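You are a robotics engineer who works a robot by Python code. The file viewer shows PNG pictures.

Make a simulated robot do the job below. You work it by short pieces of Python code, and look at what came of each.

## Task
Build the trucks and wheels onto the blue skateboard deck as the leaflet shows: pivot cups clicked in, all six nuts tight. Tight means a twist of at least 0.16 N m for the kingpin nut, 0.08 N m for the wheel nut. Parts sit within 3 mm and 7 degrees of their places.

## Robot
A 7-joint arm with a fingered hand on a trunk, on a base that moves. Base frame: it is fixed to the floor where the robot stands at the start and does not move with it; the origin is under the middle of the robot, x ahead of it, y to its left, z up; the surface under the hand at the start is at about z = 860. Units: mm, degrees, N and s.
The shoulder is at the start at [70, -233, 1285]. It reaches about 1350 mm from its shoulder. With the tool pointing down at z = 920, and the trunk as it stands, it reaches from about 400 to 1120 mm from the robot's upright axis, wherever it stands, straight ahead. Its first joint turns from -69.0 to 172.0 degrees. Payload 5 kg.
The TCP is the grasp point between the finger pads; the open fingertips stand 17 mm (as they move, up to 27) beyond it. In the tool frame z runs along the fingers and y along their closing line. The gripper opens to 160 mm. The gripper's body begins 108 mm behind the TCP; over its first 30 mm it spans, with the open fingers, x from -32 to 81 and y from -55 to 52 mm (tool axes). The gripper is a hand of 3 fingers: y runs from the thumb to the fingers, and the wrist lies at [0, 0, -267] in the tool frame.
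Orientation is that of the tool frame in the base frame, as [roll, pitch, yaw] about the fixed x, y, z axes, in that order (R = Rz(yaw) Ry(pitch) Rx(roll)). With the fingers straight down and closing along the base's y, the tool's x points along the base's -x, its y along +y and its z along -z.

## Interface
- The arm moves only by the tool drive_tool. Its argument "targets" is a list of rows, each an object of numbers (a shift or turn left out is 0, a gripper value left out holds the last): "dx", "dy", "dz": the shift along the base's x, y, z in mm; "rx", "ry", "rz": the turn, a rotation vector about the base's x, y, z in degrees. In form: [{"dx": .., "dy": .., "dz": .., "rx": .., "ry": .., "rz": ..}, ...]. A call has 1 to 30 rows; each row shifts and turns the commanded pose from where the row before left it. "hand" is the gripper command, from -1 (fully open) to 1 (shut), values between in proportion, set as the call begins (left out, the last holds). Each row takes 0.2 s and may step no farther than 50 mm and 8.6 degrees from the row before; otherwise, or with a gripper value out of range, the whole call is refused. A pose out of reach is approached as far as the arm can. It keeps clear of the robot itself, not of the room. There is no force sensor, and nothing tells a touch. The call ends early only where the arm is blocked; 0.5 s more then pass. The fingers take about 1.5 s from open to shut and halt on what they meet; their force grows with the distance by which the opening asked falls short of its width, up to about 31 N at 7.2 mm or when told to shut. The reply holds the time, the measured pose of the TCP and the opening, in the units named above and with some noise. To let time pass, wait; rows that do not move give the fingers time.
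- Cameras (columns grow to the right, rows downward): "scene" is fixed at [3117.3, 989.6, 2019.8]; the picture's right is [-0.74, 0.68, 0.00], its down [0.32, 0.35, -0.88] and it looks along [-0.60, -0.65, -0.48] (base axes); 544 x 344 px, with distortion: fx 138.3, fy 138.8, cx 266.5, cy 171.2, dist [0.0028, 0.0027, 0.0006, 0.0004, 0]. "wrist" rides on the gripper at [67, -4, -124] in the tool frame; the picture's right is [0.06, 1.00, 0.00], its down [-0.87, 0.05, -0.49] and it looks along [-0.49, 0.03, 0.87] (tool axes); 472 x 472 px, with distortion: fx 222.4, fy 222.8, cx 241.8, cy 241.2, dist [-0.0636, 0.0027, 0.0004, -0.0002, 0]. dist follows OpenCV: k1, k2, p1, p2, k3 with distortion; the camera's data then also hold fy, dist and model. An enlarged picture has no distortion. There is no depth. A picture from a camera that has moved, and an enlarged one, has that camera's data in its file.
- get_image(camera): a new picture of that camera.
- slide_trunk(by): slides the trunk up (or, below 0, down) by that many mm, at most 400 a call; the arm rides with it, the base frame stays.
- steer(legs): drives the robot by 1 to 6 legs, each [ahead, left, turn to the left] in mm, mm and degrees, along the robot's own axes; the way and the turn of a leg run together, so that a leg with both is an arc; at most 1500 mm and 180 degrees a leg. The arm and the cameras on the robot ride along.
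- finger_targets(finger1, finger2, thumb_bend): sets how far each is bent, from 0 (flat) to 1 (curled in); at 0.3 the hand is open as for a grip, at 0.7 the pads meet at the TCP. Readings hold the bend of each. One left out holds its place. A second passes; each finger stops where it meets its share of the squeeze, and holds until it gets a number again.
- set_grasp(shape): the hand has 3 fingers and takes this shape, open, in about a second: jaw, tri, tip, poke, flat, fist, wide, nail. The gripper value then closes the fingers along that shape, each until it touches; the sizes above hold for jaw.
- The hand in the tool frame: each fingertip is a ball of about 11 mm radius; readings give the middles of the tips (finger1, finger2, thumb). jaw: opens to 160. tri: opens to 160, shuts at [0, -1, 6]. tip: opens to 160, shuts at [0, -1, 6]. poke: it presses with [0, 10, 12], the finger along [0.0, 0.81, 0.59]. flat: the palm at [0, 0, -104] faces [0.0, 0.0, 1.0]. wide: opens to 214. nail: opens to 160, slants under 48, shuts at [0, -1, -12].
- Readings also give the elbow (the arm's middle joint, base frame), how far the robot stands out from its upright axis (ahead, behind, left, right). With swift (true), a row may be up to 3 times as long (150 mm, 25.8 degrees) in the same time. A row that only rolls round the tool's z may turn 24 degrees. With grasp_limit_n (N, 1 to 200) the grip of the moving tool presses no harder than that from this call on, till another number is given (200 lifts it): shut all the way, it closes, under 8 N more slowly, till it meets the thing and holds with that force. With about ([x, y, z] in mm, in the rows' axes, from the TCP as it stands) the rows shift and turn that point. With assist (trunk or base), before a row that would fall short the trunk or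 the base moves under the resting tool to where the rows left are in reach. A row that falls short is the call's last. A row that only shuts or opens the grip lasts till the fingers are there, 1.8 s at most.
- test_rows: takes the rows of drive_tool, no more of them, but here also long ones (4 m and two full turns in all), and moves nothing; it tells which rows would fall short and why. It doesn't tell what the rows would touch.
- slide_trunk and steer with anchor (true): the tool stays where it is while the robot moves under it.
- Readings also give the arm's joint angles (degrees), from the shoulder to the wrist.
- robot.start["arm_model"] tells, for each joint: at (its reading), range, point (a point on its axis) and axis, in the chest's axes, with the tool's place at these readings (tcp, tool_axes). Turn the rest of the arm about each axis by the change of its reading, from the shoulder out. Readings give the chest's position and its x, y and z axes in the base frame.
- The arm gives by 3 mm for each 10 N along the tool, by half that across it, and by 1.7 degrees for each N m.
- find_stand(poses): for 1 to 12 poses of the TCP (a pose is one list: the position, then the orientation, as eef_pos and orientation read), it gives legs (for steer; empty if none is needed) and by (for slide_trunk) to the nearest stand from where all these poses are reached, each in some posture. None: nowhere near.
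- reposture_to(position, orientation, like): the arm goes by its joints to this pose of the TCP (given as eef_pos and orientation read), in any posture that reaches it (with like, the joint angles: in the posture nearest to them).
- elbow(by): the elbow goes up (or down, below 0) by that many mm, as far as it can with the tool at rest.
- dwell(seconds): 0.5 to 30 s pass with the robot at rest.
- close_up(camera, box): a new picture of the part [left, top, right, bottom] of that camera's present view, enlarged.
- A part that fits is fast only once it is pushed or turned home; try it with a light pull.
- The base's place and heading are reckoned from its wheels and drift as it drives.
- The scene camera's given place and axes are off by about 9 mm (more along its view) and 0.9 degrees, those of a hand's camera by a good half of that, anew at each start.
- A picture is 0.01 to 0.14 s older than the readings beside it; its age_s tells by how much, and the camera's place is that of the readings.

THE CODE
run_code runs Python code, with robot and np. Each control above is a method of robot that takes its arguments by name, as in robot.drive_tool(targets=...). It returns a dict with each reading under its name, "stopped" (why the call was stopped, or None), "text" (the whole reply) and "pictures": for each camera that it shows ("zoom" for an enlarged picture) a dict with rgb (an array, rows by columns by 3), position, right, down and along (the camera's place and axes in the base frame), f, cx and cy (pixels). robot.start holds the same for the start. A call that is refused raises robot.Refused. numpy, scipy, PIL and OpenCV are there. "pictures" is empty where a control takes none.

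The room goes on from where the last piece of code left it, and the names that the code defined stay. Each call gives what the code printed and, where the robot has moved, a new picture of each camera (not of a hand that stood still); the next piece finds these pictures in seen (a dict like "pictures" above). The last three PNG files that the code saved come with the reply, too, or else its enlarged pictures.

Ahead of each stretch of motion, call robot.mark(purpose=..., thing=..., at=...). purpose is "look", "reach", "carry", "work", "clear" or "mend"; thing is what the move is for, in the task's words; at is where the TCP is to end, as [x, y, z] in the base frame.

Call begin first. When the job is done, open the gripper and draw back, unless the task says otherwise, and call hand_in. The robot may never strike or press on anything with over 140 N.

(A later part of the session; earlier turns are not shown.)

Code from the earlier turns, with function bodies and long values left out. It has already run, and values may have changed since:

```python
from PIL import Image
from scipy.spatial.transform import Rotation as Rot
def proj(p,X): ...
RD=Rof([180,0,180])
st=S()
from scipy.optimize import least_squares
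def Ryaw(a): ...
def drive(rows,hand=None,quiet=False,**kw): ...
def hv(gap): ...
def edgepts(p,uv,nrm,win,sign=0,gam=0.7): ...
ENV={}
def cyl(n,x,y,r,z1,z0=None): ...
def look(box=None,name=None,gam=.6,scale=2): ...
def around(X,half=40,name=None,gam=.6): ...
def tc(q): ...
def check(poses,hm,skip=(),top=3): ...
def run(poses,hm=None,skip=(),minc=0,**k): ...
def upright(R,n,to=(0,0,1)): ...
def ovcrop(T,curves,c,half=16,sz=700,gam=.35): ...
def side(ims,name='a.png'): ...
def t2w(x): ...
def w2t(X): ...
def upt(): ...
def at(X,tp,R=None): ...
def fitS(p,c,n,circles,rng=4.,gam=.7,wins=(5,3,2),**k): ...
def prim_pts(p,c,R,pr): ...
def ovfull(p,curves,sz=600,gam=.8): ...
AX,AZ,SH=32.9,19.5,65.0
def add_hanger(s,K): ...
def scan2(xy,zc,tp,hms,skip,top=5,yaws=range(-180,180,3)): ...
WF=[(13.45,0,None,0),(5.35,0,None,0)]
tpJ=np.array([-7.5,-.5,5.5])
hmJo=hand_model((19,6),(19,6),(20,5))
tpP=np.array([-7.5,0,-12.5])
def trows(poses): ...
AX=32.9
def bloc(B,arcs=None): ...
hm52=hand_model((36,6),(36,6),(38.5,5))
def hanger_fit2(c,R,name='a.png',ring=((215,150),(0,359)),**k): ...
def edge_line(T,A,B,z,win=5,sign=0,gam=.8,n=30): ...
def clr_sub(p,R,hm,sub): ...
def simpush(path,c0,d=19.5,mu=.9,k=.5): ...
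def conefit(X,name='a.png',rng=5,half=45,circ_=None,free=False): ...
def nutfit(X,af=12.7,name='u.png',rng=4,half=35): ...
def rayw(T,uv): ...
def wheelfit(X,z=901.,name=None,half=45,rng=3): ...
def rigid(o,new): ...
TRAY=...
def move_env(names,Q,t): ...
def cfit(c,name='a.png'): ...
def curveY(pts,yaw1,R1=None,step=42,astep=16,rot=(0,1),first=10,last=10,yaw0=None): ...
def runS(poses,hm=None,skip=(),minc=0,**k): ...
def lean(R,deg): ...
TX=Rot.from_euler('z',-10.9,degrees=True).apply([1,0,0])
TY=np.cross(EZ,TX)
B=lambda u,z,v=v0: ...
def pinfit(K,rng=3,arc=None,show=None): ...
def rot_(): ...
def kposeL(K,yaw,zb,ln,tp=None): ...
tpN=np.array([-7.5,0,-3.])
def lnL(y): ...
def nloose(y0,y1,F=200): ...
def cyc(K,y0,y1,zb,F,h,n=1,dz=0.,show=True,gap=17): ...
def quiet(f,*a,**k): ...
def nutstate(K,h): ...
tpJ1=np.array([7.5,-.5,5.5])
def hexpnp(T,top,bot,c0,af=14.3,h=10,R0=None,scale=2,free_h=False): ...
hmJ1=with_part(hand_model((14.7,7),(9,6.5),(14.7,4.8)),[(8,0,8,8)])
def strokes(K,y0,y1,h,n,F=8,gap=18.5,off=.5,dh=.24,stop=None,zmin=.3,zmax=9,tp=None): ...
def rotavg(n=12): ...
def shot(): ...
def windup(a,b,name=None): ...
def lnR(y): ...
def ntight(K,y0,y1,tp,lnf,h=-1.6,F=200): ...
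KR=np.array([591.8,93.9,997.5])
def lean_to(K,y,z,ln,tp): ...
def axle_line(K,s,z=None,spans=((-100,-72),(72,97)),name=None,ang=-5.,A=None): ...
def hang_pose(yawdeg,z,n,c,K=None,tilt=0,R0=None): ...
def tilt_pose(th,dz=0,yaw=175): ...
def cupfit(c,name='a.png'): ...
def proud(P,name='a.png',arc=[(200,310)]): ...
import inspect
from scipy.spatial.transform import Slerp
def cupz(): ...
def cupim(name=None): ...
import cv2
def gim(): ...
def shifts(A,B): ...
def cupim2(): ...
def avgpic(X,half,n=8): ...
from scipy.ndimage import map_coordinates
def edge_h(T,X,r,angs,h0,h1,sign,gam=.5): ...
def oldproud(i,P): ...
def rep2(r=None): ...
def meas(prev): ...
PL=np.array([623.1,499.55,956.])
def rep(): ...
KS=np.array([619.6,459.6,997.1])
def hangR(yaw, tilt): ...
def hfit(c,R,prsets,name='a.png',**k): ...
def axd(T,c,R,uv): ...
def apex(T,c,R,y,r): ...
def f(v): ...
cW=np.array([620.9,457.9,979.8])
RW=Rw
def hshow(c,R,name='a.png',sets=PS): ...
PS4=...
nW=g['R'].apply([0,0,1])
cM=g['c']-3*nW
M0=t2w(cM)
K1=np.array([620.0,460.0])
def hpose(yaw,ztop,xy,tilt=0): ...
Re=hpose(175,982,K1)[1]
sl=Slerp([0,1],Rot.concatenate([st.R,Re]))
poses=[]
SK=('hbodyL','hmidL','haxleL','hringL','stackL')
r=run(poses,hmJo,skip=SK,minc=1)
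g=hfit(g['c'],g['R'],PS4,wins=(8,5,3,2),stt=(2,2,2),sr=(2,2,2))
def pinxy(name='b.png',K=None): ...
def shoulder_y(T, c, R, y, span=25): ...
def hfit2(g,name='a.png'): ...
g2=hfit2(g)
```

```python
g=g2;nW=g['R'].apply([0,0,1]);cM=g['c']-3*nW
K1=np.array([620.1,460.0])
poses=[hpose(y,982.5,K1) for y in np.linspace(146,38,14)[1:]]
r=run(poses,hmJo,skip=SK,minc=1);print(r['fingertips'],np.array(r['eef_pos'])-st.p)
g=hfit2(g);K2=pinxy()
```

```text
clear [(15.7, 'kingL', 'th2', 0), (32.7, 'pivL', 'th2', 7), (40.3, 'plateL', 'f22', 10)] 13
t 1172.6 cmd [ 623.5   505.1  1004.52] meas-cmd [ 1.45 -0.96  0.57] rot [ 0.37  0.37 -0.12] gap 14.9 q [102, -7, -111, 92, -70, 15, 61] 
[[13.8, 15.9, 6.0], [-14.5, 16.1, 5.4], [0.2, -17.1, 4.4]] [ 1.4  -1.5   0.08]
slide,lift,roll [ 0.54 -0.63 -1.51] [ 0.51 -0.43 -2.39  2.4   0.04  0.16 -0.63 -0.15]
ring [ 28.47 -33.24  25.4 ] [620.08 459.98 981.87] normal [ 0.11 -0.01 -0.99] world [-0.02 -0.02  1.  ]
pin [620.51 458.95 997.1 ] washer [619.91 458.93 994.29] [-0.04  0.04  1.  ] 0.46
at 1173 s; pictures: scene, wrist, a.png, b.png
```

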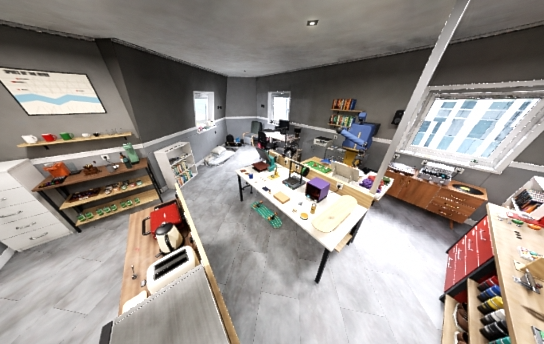

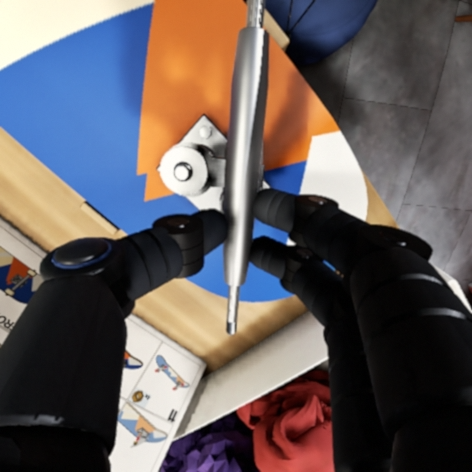

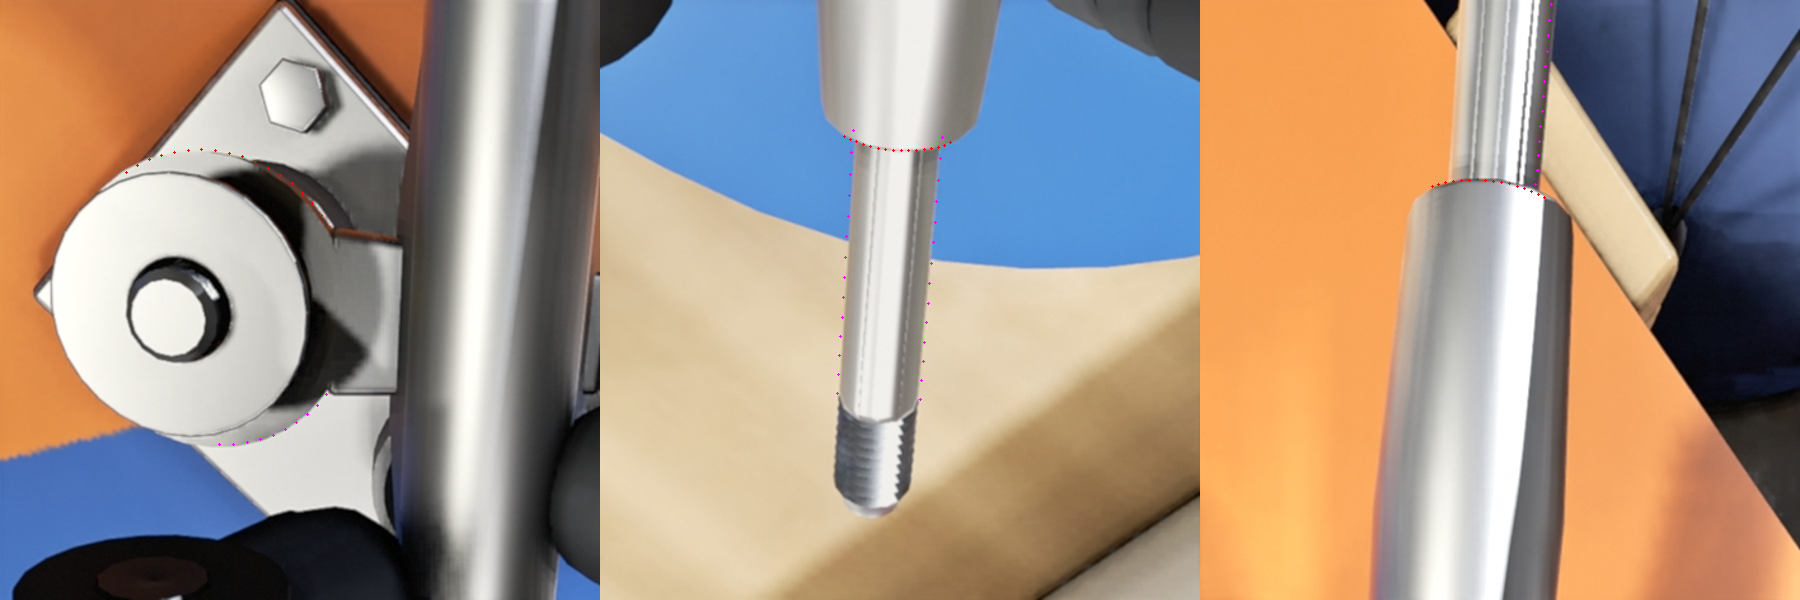

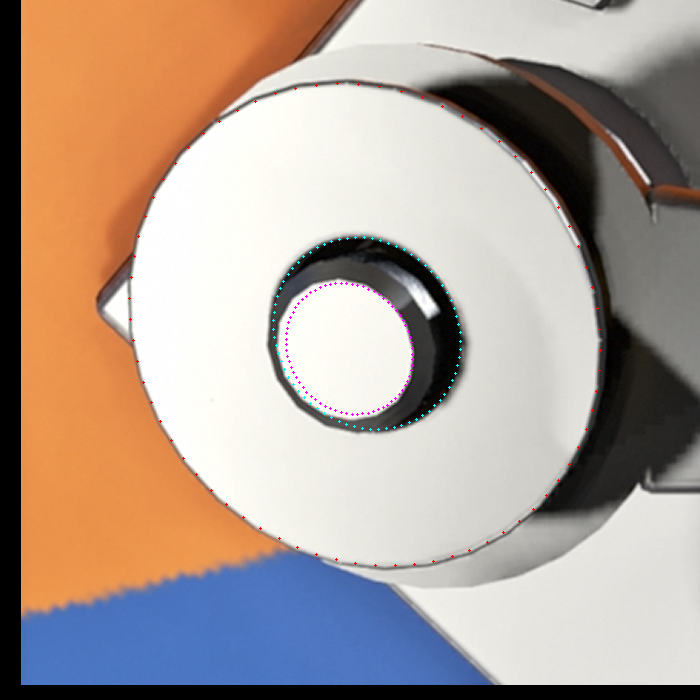

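```python
nW=g['R'].apply([0,0,1]);cM=g['c']-3*nW
K1=np.array([620.2,459.3])
print('deck line',np.degrees(np.arctan2(-(PL[0]-K1[0]),PL[1]-K1[1])),np.linalg.norm(PL[:2]-K1))
poses=[hpose(y,z,K1) for y,z in ((35,984.5),(30,987.5),(24,989.3),(17,989.6),(9.5,989.6),(3,989.6),(-2,989.6),(-4.5,989.6))]
r=run(poses,hmJo,skip=SK,minc=1);print(r['fingertips'],np.array(r['eef_pos'])-st.p)
g=hfit2(g,'c.png');K2=pinxy()
q=around(PL+[0,4,3],40);T=tc(q)
b=fitS(T,w2t(PL),upt(),[(12.5,0,[(-50,50)],0),(10.4,3,[(-45,45)],0)],free=False,rng=3,sz=.02);print('boss',t2w(b['c']),b['res'])
piv=g['c']+g['R'].apply([40,0,-28]);print('pivot tip',t2w(piv))
side([ovcrop(T,b['curves']+[proj(T,piv)],b['c'],24,800,.6)],'a.png')
```

```text
deck line -4.121022006452809 40.35433681774488
clear [(17.2, 'kingL', 'th2', 0), (33.5, 'pivL', 'th2', 0), (41.4, 'bossL', 'th2', 0)] 8
t 1174.4 cmd [ 653.79  490.2  1011.44] meas-cmd [ 0.67 -2.6   0.42] rot [ 0.46  0.02 -0.08] gap 14.9 q [100, -3, -108, 90, -71, 16, 97] 
[[13.8, 15.9, 6.0], [-14.5, 16.1, 5.4], [0.2, -17.1, 4.4]] [ 1.21 -1.4  -0.54]
slide,lift,roll [-0.63  0.67  1.74] [ 0.05 -0.01 -1.03  1.21  0.23 -0.19  0.67  0.17]
ring [ 28.5  -33.24  24.72] [620.24 459.3  990.28] normal [ 0.08 -0.01 -1.  ] world [ 0.03 -0.    1.  ]
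pin [619.17 458.68 997.1 ] washer [ 619.75  459.22 1003.41] [ 0.02 -0.01  1.  ] 0.48
boss [622.29 499.66 956.  ] 0.2310842717700814
pivot tip [622.67 499.23 962.29]
at 1174 s; pictures: scene, wrist, c.png, b.png, a.png
```

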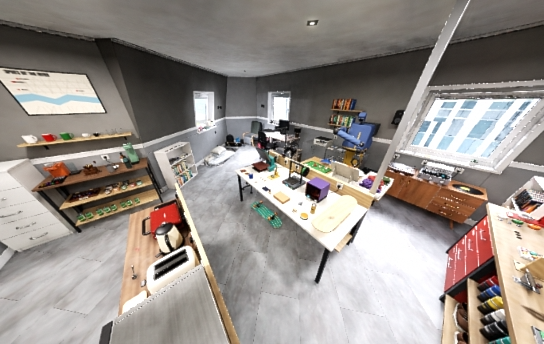

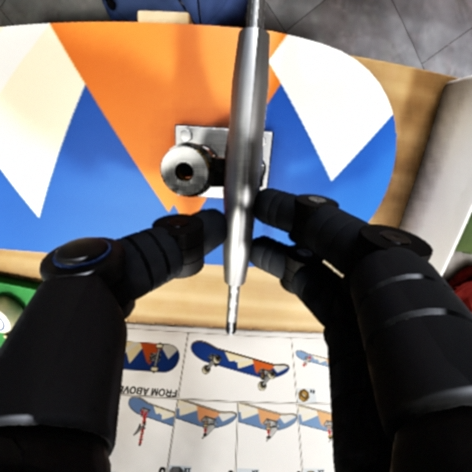

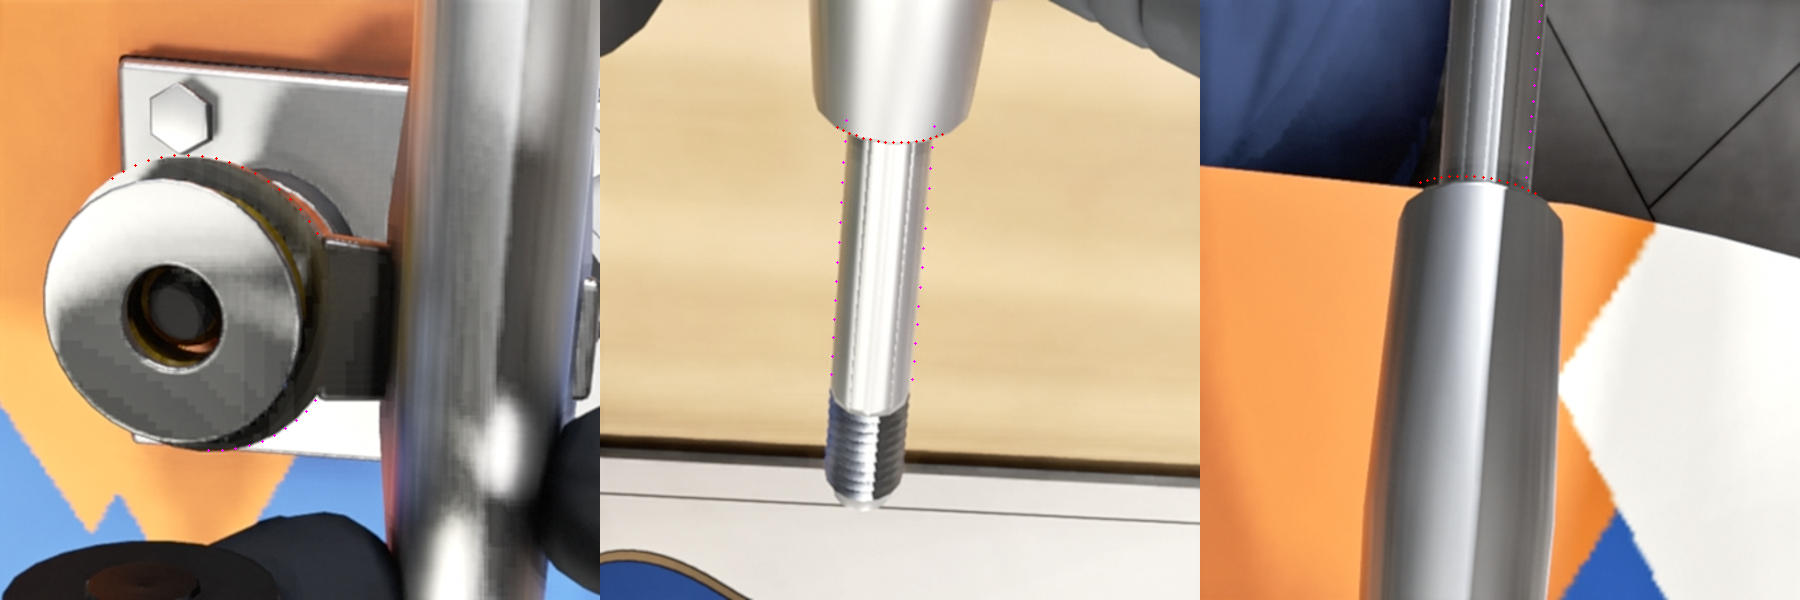

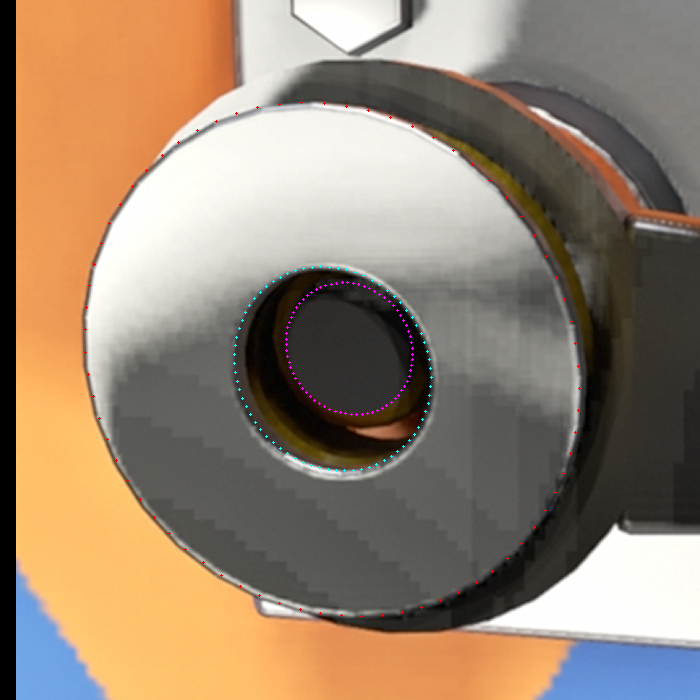

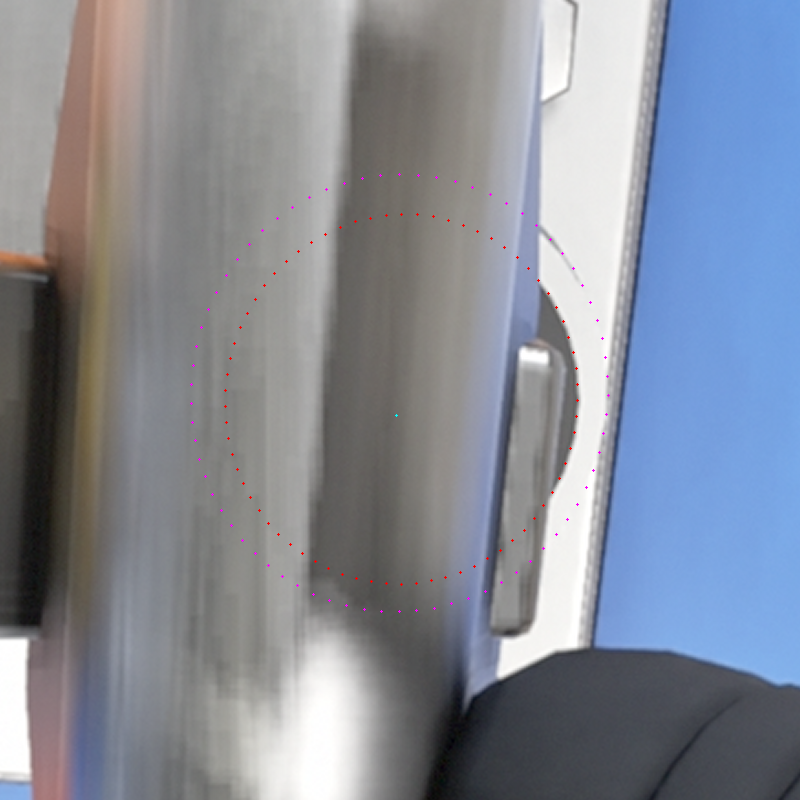

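```python
p0=st.p.copy();dxy=np.array([-.2,.3,0])
poses=[(p0+dxy+[0,0,-d],st.R) for d in (1.5,3.5,5.5,7.5,9.5,11.5,13)]
r=run(poses,hmJo,skip=SK,minc=1);print(r['fingertips'],np.array(r['eef_pos'])-st.p)
g=hfit2(g,'c.png');K2=pinxy()
```

```text
clear [(16.6, 'kingL', 'th2', 6), (27.8, 'pivL', 'f12', 6), (34.5, 'bossL', 'th2', 6)] 7
t 1176.1 cmd [653.59 490.5  998.44] meas-cmd [ 1.16 -0.72  0.22] rot [0.5  0.24 0.01] gap 14.9 q [99, -3, -109, 90, -70, 15, 97] 
[[13.8, 15.9, 6.0], [-14.5, 16.1, 5.4], [0.2, -17.1, 4.4]] [ 1.51 -2.4   0.06]
slide,lift,roll [-0.39  0.38  1.25] [ 1.06 -0.99 -1.51  1.66  0.22 -0.12  0.38  0.13]
ring [ 28.57 -33.25  24.34] [620.01 459.6  977.66] normal [ 0.06 -0.01 -1.  ] world [ 0.05 -0.    1.  ]
pin [618.8  459.63 997.11] washer [619.57 459.03 988.6 ] [-0.    0.07  1.  ] 0.45
at 1176 s; pictures: scene, wrist, c.png, b.png
```

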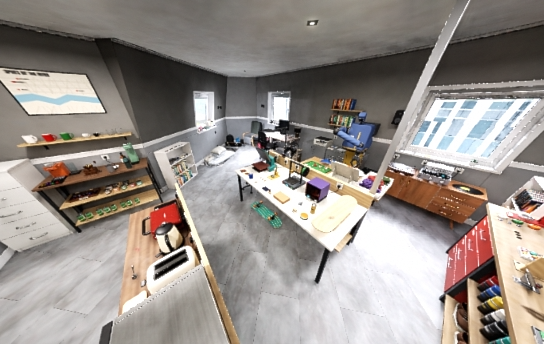

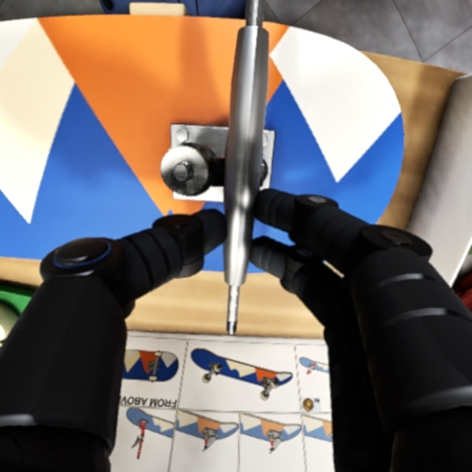

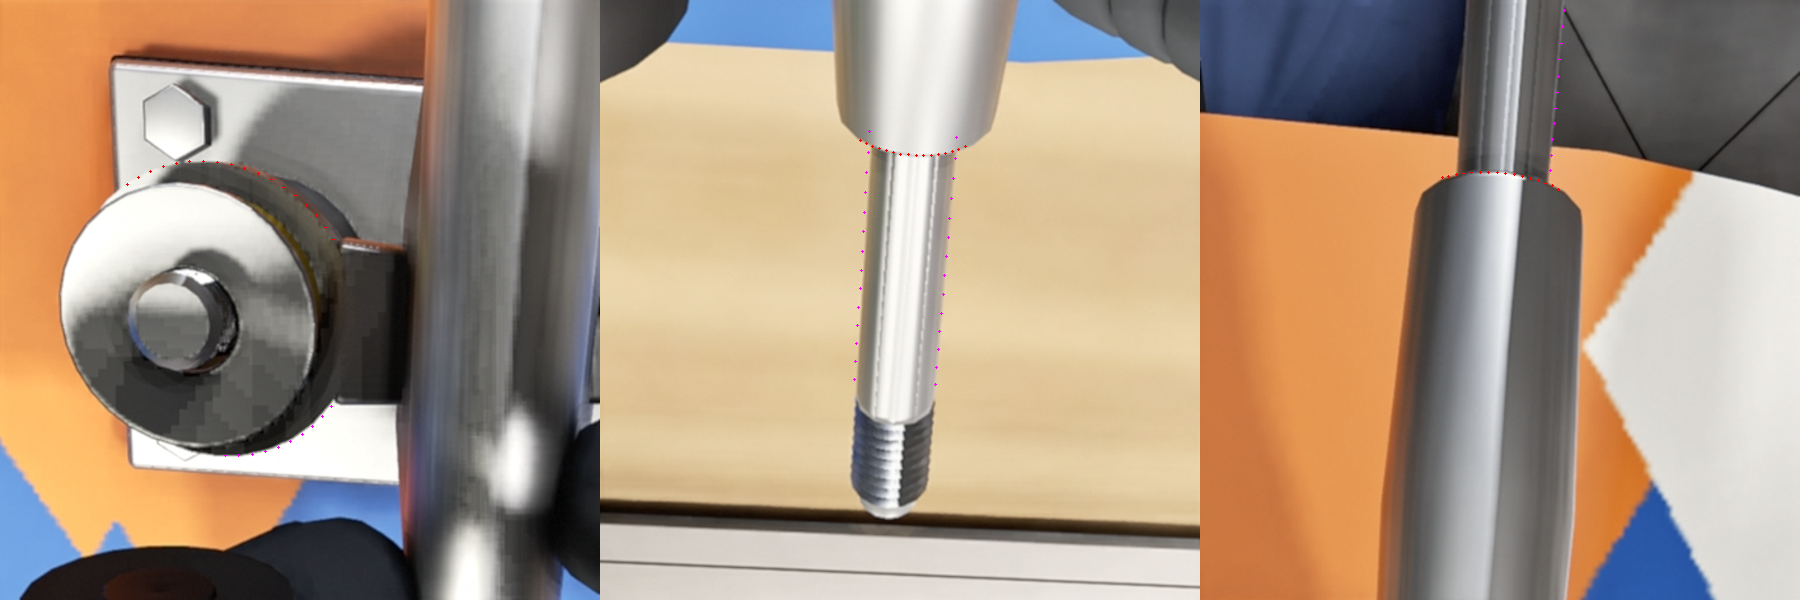

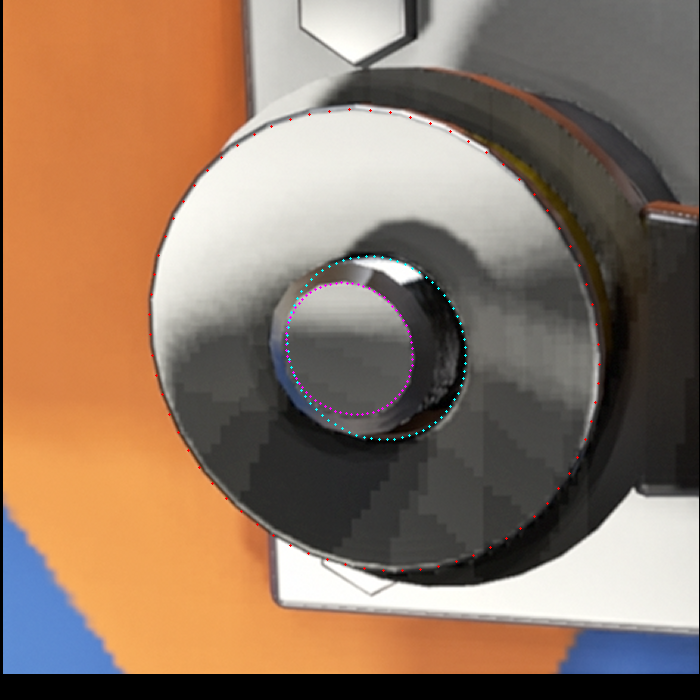

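```python
p0=st.p.copy()
poses=[(p0+[-.2,0,-d],st.R) for d in (1.6,3.2,4.4,5.2,5.2)]
r=run(poses,hmJo,skip=SK,minc=1);print(r['fingertips'],np.array(r['eef_pos'])-st.p)
g=hfit2(g,'c.png');K2=pinxy()
```

```text
clear [(16.0, 'kingL', 'th2', 2), (22.7, 'pivL', 'f12', 3), (29.8, 'bossL', 'th2', 3)] 5
t 1177.2 cmd [653.39 490.5  993.24] meas-cmd [ 1.6  -2.44  2.07] rot [ 0.5   0.18 -0.02] gap 14.8 q [99, -3, -109, 90, -70, 15, 97] 
[[13.8, 15.9, 6.0], [-14.5, 16.1, 5.4], [0.2, -17.1, 4.4]] [ 1.41 -1.8   1.46]
slide,lift,roll [0.04 0.22 0.07] [ 0.53 -0.46 -1.94  2.1   0.21  0.01  0.22  0.01]
ring [ 28.64 -33.25  24.12] [619.76 459.6  972.68] normal [ 0.06 -0.01 -1.  ] world [ 0.05 -0.    1.  ]
pin [618.66 460.17 997.11] washer [619.44 459.08 983.72] [0.01 0.08 1.  ] 0.48
at 1177 s; pictures: scene, wrist, c.png, b.png
```

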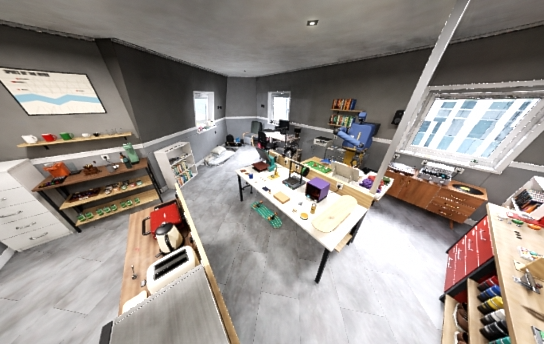

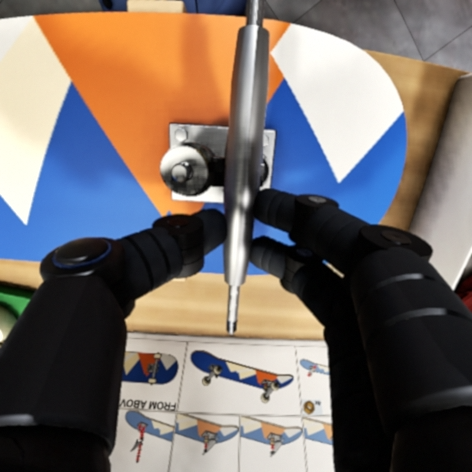

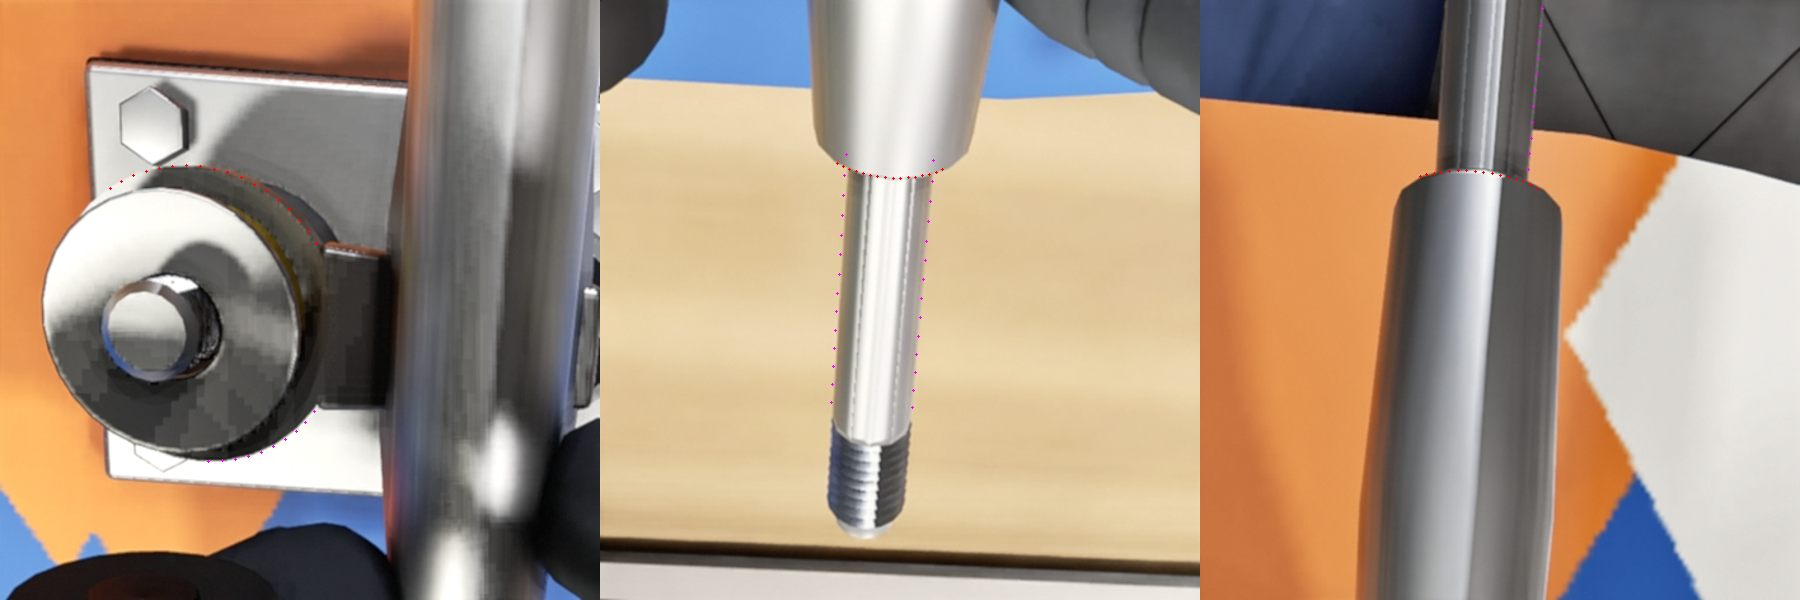

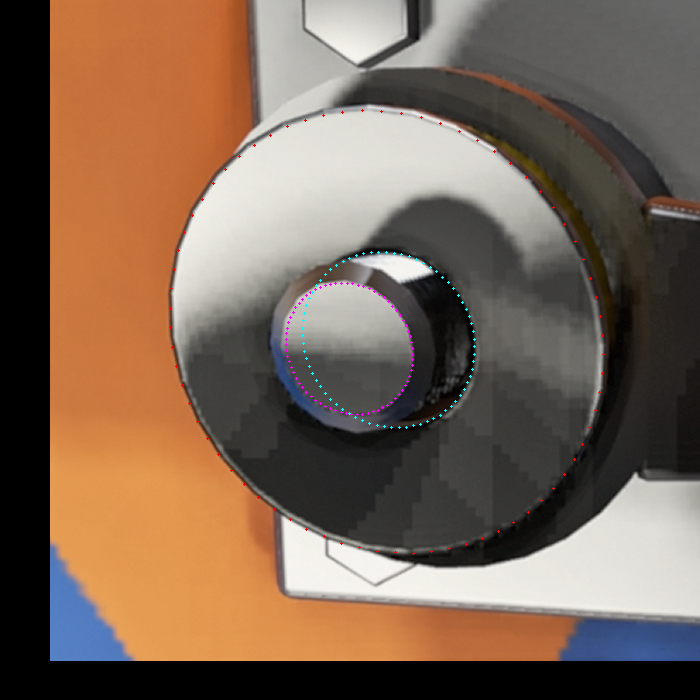

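```python
robot.mark(purpose='clear',thing='hanger',at=(st.p+[0,0,30]).tolist())
r=drive([{'dz':1.2}],quiet=True)
r=drive([{}],hand=hv(30),quiet=True);print(r['clock'],r['fingertips'])
g=hfit2(g,'c.png');K2=pinxy()
```

```text
1178.7 [[14.8, 25.2, 5.7], [-15.5, 24.7, 6.1], [0.5, -26.7, 4.5]]
slide,lift,roll [0.07 1.17 0.17] [ 4.95 -5.02  4.42 -4.41  0.03  0.02  1.17  0.02]
ring [ 28.84 -33.26  22.96] [619.7  459.61 975.06] normal [ 0.05 -0.01 -1.  ] world [ 0.06 -0.    1.  ]
pin [618.93 459.86 997.11] washer [618.61 459.51 986.98] [-0.03  0.02  1.  ] 0.37
at 1179 s; pictures: scene, wrist, c.png, b.png
```

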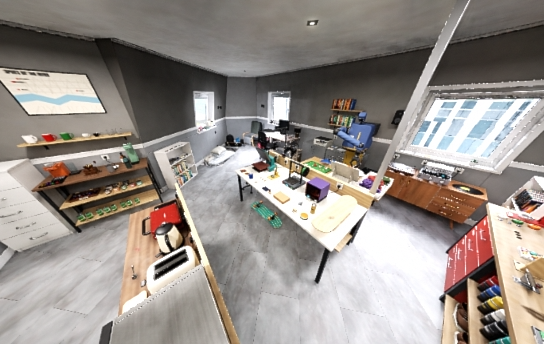

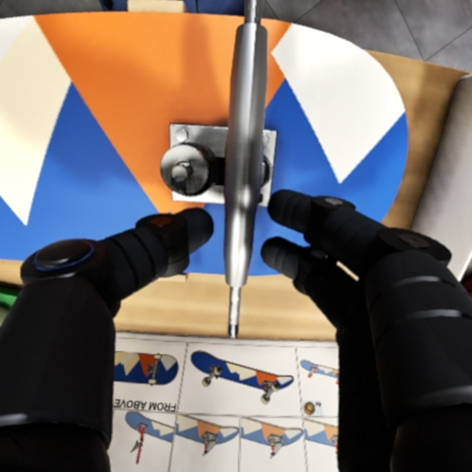

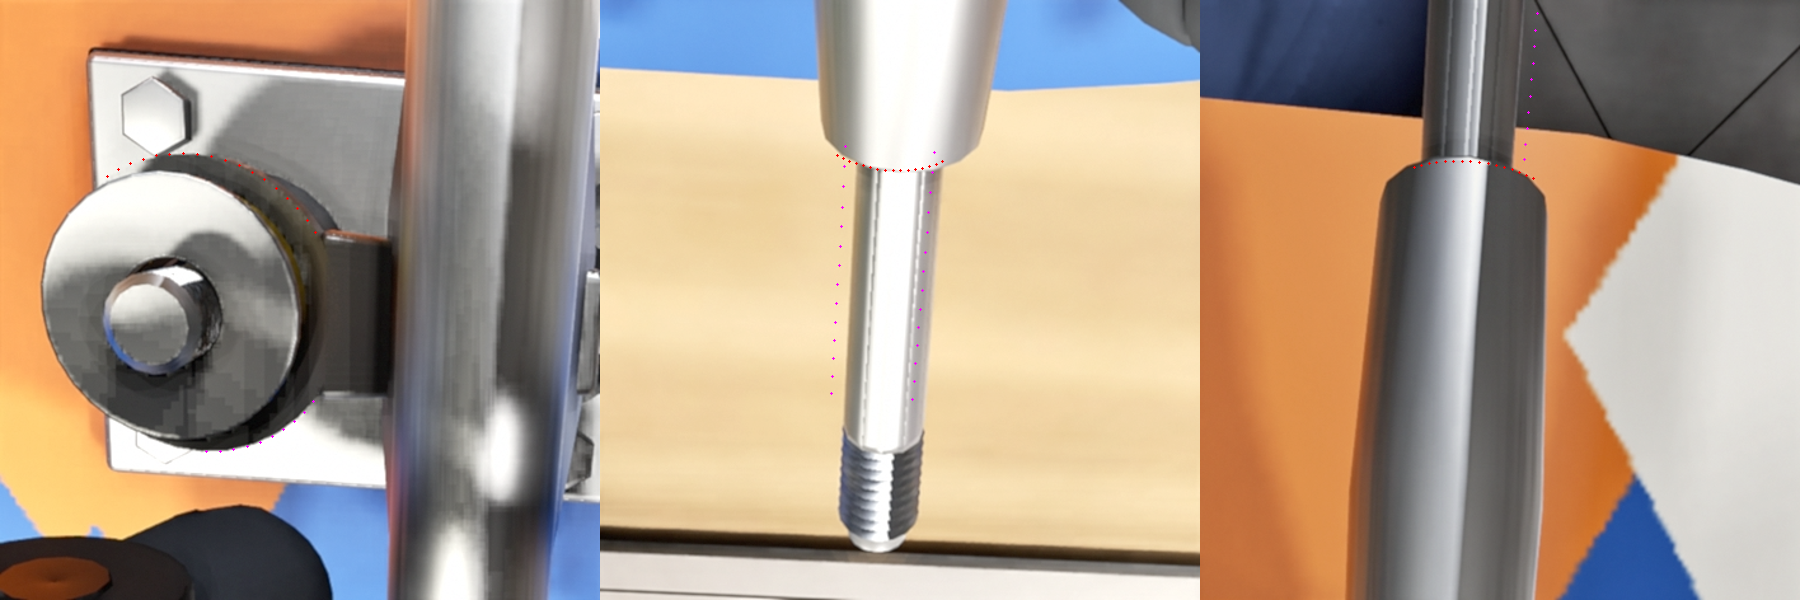

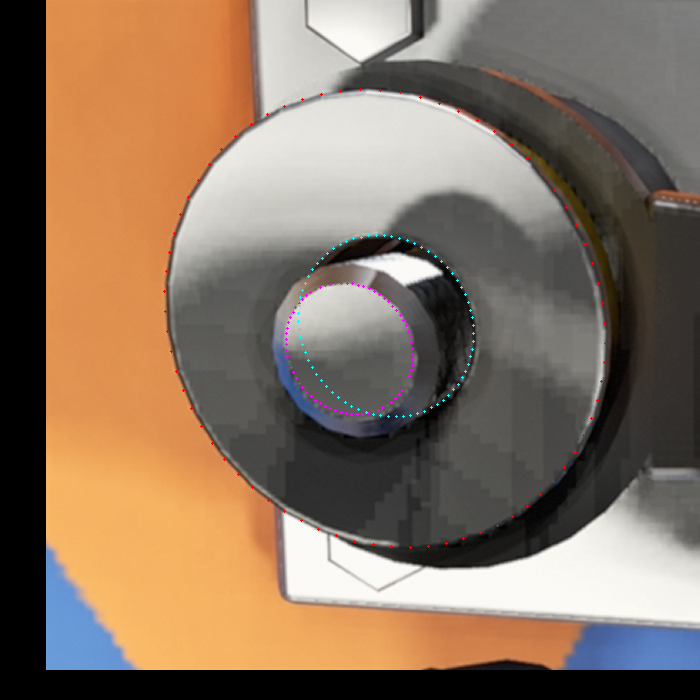

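```python
KS=np.array([619.4,459.6,997.1])
for n in ('hbodyL','hmidL','haxleL','hringL'): ENV.pop(n)
add_hanger('L',KS);cyl('stackL',*KS[:2],13.5,985.4,940);cyl('kingL',*KS[:2],4.8,997.1,940)
for n in TRAY:
    o=ENV.get(n)
    if o is None: print(n,'gone');continue
    print(n,o[0],*[np.round(x,1) for x in (o[1:] if o[0]!='box' else o[1::2])])
print(TX,TY)
for i in range(84,112):
    p,R,r=st.log[i];print(i,r['clock'],p,np.round((R*RD.inv()).as_euler('xyz',degrees=True),1),r['shape'],r['finger_gap'],r['fingertips'])
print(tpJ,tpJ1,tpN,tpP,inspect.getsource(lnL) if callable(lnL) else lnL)
```

```text
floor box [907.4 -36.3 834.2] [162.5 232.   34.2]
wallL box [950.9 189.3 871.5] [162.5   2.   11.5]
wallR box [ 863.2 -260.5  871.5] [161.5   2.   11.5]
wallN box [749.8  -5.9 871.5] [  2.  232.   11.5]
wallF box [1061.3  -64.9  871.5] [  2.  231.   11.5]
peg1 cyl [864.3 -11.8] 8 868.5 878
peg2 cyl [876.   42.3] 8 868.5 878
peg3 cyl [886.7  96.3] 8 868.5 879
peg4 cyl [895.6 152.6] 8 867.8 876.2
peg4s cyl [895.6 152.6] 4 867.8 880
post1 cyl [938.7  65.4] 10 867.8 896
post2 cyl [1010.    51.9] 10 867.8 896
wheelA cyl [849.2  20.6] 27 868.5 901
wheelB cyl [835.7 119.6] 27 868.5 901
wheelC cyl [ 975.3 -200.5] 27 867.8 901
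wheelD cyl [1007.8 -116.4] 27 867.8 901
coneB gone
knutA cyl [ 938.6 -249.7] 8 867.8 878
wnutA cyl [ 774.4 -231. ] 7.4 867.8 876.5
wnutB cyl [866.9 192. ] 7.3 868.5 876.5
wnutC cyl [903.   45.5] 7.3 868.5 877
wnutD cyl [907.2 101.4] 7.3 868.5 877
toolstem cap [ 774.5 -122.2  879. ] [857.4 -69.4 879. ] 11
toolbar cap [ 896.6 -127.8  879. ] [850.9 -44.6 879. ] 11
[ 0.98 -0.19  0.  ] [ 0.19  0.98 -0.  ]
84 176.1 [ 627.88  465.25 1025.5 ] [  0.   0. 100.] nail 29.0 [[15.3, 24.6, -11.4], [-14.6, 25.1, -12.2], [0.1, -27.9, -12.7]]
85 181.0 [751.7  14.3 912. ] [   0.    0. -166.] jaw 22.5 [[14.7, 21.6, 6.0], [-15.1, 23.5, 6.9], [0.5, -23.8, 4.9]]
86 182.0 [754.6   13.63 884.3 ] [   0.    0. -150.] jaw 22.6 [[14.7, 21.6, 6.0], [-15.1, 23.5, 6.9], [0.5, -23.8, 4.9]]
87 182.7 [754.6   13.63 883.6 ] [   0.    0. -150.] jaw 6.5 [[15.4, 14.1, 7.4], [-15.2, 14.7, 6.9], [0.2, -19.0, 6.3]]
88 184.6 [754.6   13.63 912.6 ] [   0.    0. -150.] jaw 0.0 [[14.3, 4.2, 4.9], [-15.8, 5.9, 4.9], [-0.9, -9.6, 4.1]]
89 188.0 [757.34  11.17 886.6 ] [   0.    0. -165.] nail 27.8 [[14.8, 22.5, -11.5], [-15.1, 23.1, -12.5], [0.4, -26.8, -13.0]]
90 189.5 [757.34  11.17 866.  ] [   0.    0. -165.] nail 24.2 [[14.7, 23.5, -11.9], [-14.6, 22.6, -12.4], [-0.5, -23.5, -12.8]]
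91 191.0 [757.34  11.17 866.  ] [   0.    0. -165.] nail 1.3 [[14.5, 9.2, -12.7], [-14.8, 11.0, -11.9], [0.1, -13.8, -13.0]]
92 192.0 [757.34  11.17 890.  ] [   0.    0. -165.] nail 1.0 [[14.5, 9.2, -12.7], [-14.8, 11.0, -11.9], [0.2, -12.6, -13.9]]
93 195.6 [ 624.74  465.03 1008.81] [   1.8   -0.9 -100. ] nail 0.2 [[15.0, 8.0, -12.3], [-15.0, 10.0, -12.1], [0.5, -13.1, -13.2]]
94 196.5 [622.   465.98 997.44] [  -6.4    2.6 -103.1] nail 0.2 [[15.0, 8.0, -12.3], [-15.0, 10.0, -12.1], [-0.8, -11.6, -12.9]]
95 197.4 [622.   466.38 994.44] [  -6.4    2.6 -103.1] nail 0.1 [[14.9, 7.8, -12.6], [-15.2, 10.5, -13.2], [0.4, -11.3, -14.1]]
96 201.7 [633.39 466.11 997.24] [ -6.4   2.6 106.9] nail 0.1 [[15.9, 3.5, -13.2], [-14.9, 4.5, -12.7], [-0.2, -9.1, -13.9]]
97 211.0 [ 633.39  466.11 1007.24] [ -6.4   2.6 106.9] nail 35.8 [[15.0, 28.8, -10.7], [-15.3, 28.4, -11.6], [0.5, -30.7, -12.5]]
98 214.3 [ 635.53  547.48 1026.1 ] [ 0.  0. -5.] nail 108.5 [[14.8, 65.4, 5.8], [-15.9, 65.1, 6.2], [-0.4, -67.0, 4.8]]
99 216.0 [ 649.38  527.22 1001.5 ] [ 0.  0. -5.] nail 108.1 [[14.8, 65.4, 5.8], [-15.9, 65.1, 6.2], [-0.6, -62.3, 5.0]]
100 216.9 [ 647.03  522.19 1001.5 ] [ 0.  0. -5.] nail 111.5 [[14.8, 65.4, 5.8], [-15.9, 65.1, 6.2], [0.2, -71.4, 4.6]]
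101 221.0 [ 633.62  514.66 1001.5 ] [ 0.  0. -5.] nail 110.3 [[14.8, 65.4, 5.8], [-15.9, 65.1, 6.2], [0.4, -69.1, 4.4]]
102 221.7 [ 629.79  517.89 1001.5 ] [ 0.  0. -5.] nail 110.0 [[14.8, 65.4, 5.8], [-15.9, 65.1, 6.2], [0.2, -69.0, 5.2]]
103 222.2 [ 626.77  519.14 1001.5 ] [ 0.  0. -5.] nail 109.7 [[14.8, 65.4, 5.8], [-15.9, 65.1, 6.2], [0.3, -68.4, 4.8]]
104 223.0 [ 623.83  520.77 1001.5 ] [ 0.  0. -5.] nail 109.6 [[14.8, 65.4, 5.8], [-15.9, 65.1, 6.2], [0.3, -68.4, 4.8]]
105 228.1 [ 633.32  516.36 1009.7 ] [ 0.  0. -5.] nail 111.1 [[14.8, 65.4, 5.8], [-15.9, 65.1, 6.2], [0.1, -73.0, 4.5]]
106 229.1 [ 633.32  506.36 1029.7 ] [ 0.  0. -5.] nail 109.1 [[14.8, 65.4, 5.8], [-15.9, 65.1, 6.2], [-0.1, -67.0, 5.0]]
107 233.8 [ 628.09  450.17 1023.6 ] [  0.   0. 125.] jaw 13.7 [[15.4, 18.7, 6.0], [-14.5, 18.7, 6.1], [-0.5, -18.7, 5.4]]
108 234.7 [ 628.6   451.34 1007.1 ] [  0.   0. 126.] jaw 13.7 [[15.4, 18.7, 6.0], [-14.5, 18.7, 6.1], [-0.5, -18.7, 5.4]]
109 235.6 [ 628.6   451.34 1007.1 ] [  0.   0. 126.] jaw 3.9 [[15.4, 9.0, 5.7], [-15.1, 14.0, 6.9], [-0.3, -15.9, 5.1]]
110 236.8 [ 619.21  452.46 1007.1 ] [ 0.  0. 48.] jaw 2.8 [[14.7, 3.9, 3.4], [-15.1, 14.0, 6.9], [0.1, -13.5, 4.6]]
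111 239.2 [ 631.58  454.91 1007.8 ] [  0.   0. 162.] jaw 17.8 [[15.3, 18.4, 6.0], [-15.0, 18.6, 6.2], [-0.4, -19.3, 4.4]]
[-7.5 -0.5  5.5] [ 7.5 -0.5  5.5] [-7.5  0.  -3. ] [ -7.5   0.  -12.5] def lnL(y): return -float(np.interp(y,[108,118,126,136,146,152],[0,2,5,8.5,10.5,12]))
at 1179 s; pictures: none, as the robot has not moved
```

```python
idx=[i for i,(p,R,r) in enumerate(st.log) if i>300 and np.linalg.norm(p[:2]-KR[:2])<25 and r['shape']=='jaw' and p[2]<1040 and i>380]
i0=idx[0]
for i in list(range(i0-5,i0+14)):
    p,R,r=st.log[i];print(i,r['clock'],p,np.round((R*RD.inv()).as_euler('xyz',degrees=True),1),r['shape'],r['finger_gap'],r['fingertips'])
for n in ['hmJ1','hmJo','hmJc','hmPc','hm52','hm27']:
    nm,H=globals()[n];print(n,H[26],H[53],H[80])
NA=np.array([938.6,-249.7,877.8])
for nm_,tp in (('tpJ1',tpJ1),('tpJ',tpJ)):
    print(nm_,scan2(NA[:2],880.3,tp,[hmJo,hmJ1],['knutA'],top=14))
```

```text
394 829.2 [ 614.41  453.73 1007.9 ] [ 0.  0. 54.] jaw 17.9 [[15.6, 19.4, 6.3], [-15.4, 19.7, 5.0], [0.7, -21.0, 5.1]]
395 832.0 [ 614.94  453.48 1005.4 ] [   0.    0. -130.] jaw 17.9 [[15.6, 19.4, 6.3], [-15.4, 19.7, 5.0], [0.7, -21.0, 5.1]]
396 832.4 [ 614.16  453.43 1004.9 ] [   0.    0. -130.] jaw 17.9 [[15.6, 19.4, 6.3], [-15.4, 19.7, 5.0], [0.7, -21.0, 5.1]]
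397 833.5 [ 614.16  453.43 1004.9 ] [   0.    0. -130.] jaw 5.7 [[15.6, 14.7, 7.1], [-15.2, 8.9, 6.8], [0.9, -14.7, 4.8]]
398 834.7 [ 615.28  452.75 1017.6 ] [   0.    0. -120.] jaw 5.8 [[15.6, 14.7, 7.1], [-14.8, 9.6, 6.3], [0.9, -14.7, 4.8]]
399 839.3 [ 589.15  101.32 1017.25] [  0.   0. 114.] jaw 5.8 [[15.6, 14.7, 7.1], [-14.8, 9.6, 6.3], [0.9, -14.7, 4.8]]
400 840.5 [ 588.7   102.2  1004.45] [  0.   0. 114.] jaw 5.8 [[15.6, 14.7, 7.1], [-14.8, 9.6, 6.3], [0.4, -14.3, 5.0]]
401 842.1 [ 598.4    96.88 1004.5 ] [ 0.  0. 14.] jaw 5.0 [[15.1, 13.8, 6.0], [-15.5, 6.1, 3.4], [0.4, -14.3, 5.0]]
402 844.4 [ 587.74  101.23 1005.16] [  0.   0. 114.] jaw 18.8 [[15.3, 19.3, 6.0], [-15.6, 19.9, 5.9], [0.2, -21.4, 5.2]]
403 846.6 [ 598.57   96.32 1006.86] [ 0.  0. 10.] jaw 5.2 [[14.7, 14.0, 6.0], [-14.5, 4.2, 3.3], [0.4, -14.6, 3.7]]
404 849.1 [ 587.54  101.05 1007.52] [  0.   0. 116.] jaw 17.8 [[15.2, 18.9, 6.1], [-15.2, 18.6, 6.3], [0.5, -21.4, 4.3]]
405 851.2 [ 598.61   96.2  1006.66] [ 0.  0. 10.] jaw 5.3 [[14.8, 14.1, 6.4], [-15.1, 5.4, 4.7], [-0.8, -14.1, 4.2]]
406 853.9 [ 587.57  100.93 1007.32] [  0.   0. 116.] jaw 17.7 [[15.1, 19.9, 6.9], [-15.0, 19.2, 6.5], [-0.6, -21.0, 5.3]]
407 856.1 [ 598.68   96.15 1006.43] [ 0.  0. 10.] jaw 4.2 [[15.9, 13.0, 6.9], [-15.3, 5.6, 4.4], [0.3, -14.6, 4.7]]
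408 858.6 [ 587.64  100.87 1007.09] [  0.   0. 116.] jaw 18.4 [[14.6, 19.9, 7.5], [-14.9, 18.9, 5.5], [0.2, -21.3, 5.2]]
409 860.8 [ 598.73   96.2  1006.24] [ 0.  0. 10.] jaw 6.6 [[14.5, 13.7, 5.7], [-14.9, 3.5, 3.6], [0.4, -13.7, 3.9]]
410 863.0 [ 587.7   100.92 1006.9 ] [  0.   0. 116.] jaw 18.0 [[15.2, 18.7, 5.9], [-14.9, 19.3, 5.8], [-0.1, -21.2, 4.8]]
411 865.1 [ 598.62   96.09 1006.65] [ 0.  0. 10.] jaw 5.4 [[15.0, 14.4, 6.2], [-15.1, 3.1, 3.6], [0.1, -13.9, 3.1]]
412 867.6 [ 587.58  100.82 1007.29] [  0.   0. 116.] jaw 17.9 [[15.4, 19.6, 5.9], [-14.8, 20.4, 6.0], [-0.2, -21.4, 4.8]]
hmJ1 [15.  14.7  7.  11. ] [-15.    9.    6.5  11. ] [  0.  -14.7   4.8  11. ]
hmJo [15. 19.  6. 11.] [-15.  19.   6.  11.] [  0. -20.   5.  11.]
hmJc [15.   4.   4.5 11. ] [-15.   13.    5.8  11. ] [  0.  -14.    4.5  11. ]
hmPc [ 15.    4.  -12.4  11. ] [-15.   13.  -12.4  11. ] [  0.  -14.5 -13.3  11. ]
hm52 [15. 36.  6. 11.] [-15.  36.   6.  11.] [  0.  -38.5   5.   11. ]
hm27 [ 15.   24.5 -11.   11. ] [-15.   24.5 -11.   11. ] [  0. -26. -13.  11.]
tpJ1 [(7.0, 69, 'wheelC', 'f22'), (6.2, 72, 'wallR', 'f12'), (5.9, 66, 'wheelC', 'f22'), (5.4, 75, 'wallR', 'f12'), (4.9, 63, 'wheelC', 'f22'), (4.6, 78, 'wallR', 'f12'), (3.9, 60, 'wheelC', 'f22'), (3.5, 81, 'wallR', 'f12'), (3.0, 57, 'wheelC', 'f22'), (2.3, 84, 'wallR', 'f12'), (2.2, 54, 'wheelC', 'f22'), (1.5, 51, 'wheelC', 'f22'), (1.1, 87, 'wallR', 'f12'), (0.8, 48, 'wheelC', 'f22')]
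tpJ [(-0.9, -114, 'wallR', 'f22'), (-1.5, -111, 'wheelC', 'f12'), (-2.0, -117, 'wallR', 'f22'), (-2.5, -108, 'wheelC', 'f12'), (-3.1, -120, 'wallR', 'f22'), (-3.7, -105, 'wheelC', 'f12'), (-3.9, 57, 'wallR', 'th2'), (-4.1, -123, 'wallR', 'f22'), (-4.5, 60, 'wallR', 'f12'), (-4.8, 54, 'wallR', 'th2'), (-5.1, -126, 'wallR', 'f22'), (-5.2, -102, 'wheelC', 'f11'), (-5.6, 63, 'wallR', 'f12'), (-5.7, 51, 'wallR', 'th2')]
at 1179 s; pictures: none, as the robot has not moved
```

```python
Rk=Ryaw(69);pk=at(np.r_[NA[:2],880.3],tpJ1,Rk)
robot.mark(purpose='reach',thing='kingpin nut',at=pk.tolist())
p0=st.p.copy()
poses=curveY([p0+[0,0,22],p0+[8,-25,52],np.array([720,250,1060.]),np.array([860,-60,1020.]),pk+[-6,14,75],pk+[0,0,40]],69,Rk,rot=(.08,.85),astep=8.4,step=48,last=14)
print(len(poses),check(poses,hm27J if 'hm27J' in globals() else hm52,skip=()),check(poses,hmJo,skip=('hbodyL','hmidL')),trows(poses))
```

```text
21 [(9.3, 'stackL', 'th2', 0), (15.2, 'hringL', 'th2', 0), (15.5, 'kingL', 'th2', 0)] [(4.3, 'haxleL', 'th2', 0), (11.3, 'stackL', 'th2', 0), (16.4, 'hringL', 'th2', 0)] every row is in reach
fingertips at the last pose, as now bent (base frame): [[913.0, -249.0, 919.0], [924.0, -221.0, 919.0], [967.0, -254.0, 921.0]]
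at 1179 s; pictures: scene, wrist
```

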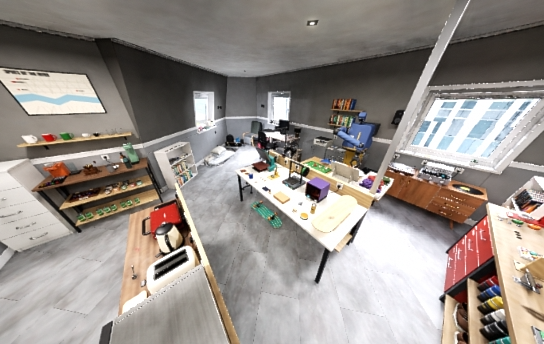

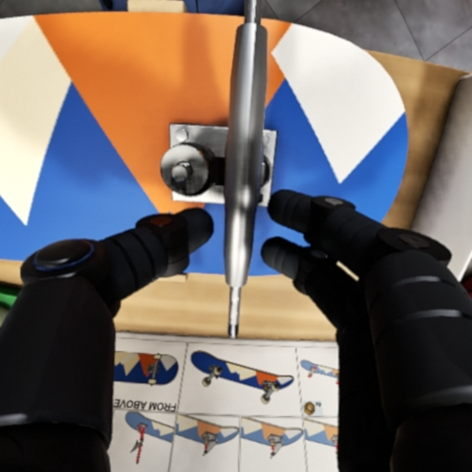

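```python
r=run(poses,hm52,minc=3)
W,an=nutfit(NA,14.3,'a.png',rng=6,half=30)
w=look();Image.fromarray((255*(w['rgb']/255.)**.7).astype(np.uint8)).resize((944,944),Image.BICUBIC).save('b.png')
```

```text
clear [(9.3, 'stackL', 'th2', 0), (15.2, 'hringL', 'th2', 0), (15.5, 'kingL', 'th2', 0)] 21
t 1183.5 cmd [ 940.82 -242.52  925.8 ] meas-cmd [ 0.86 -1.52  0.51] rot [0.05 0.42 0.06] gap 31.5 q [96, 37, -123, 59, -66, 19, -44] 
nut [ 937.67 -249.15  877.8 ] [ 955.82 -166.48  877.8 ] ang 56.0 48
at 1184 s; pictures: scene, wrist, a.png, b.png
```

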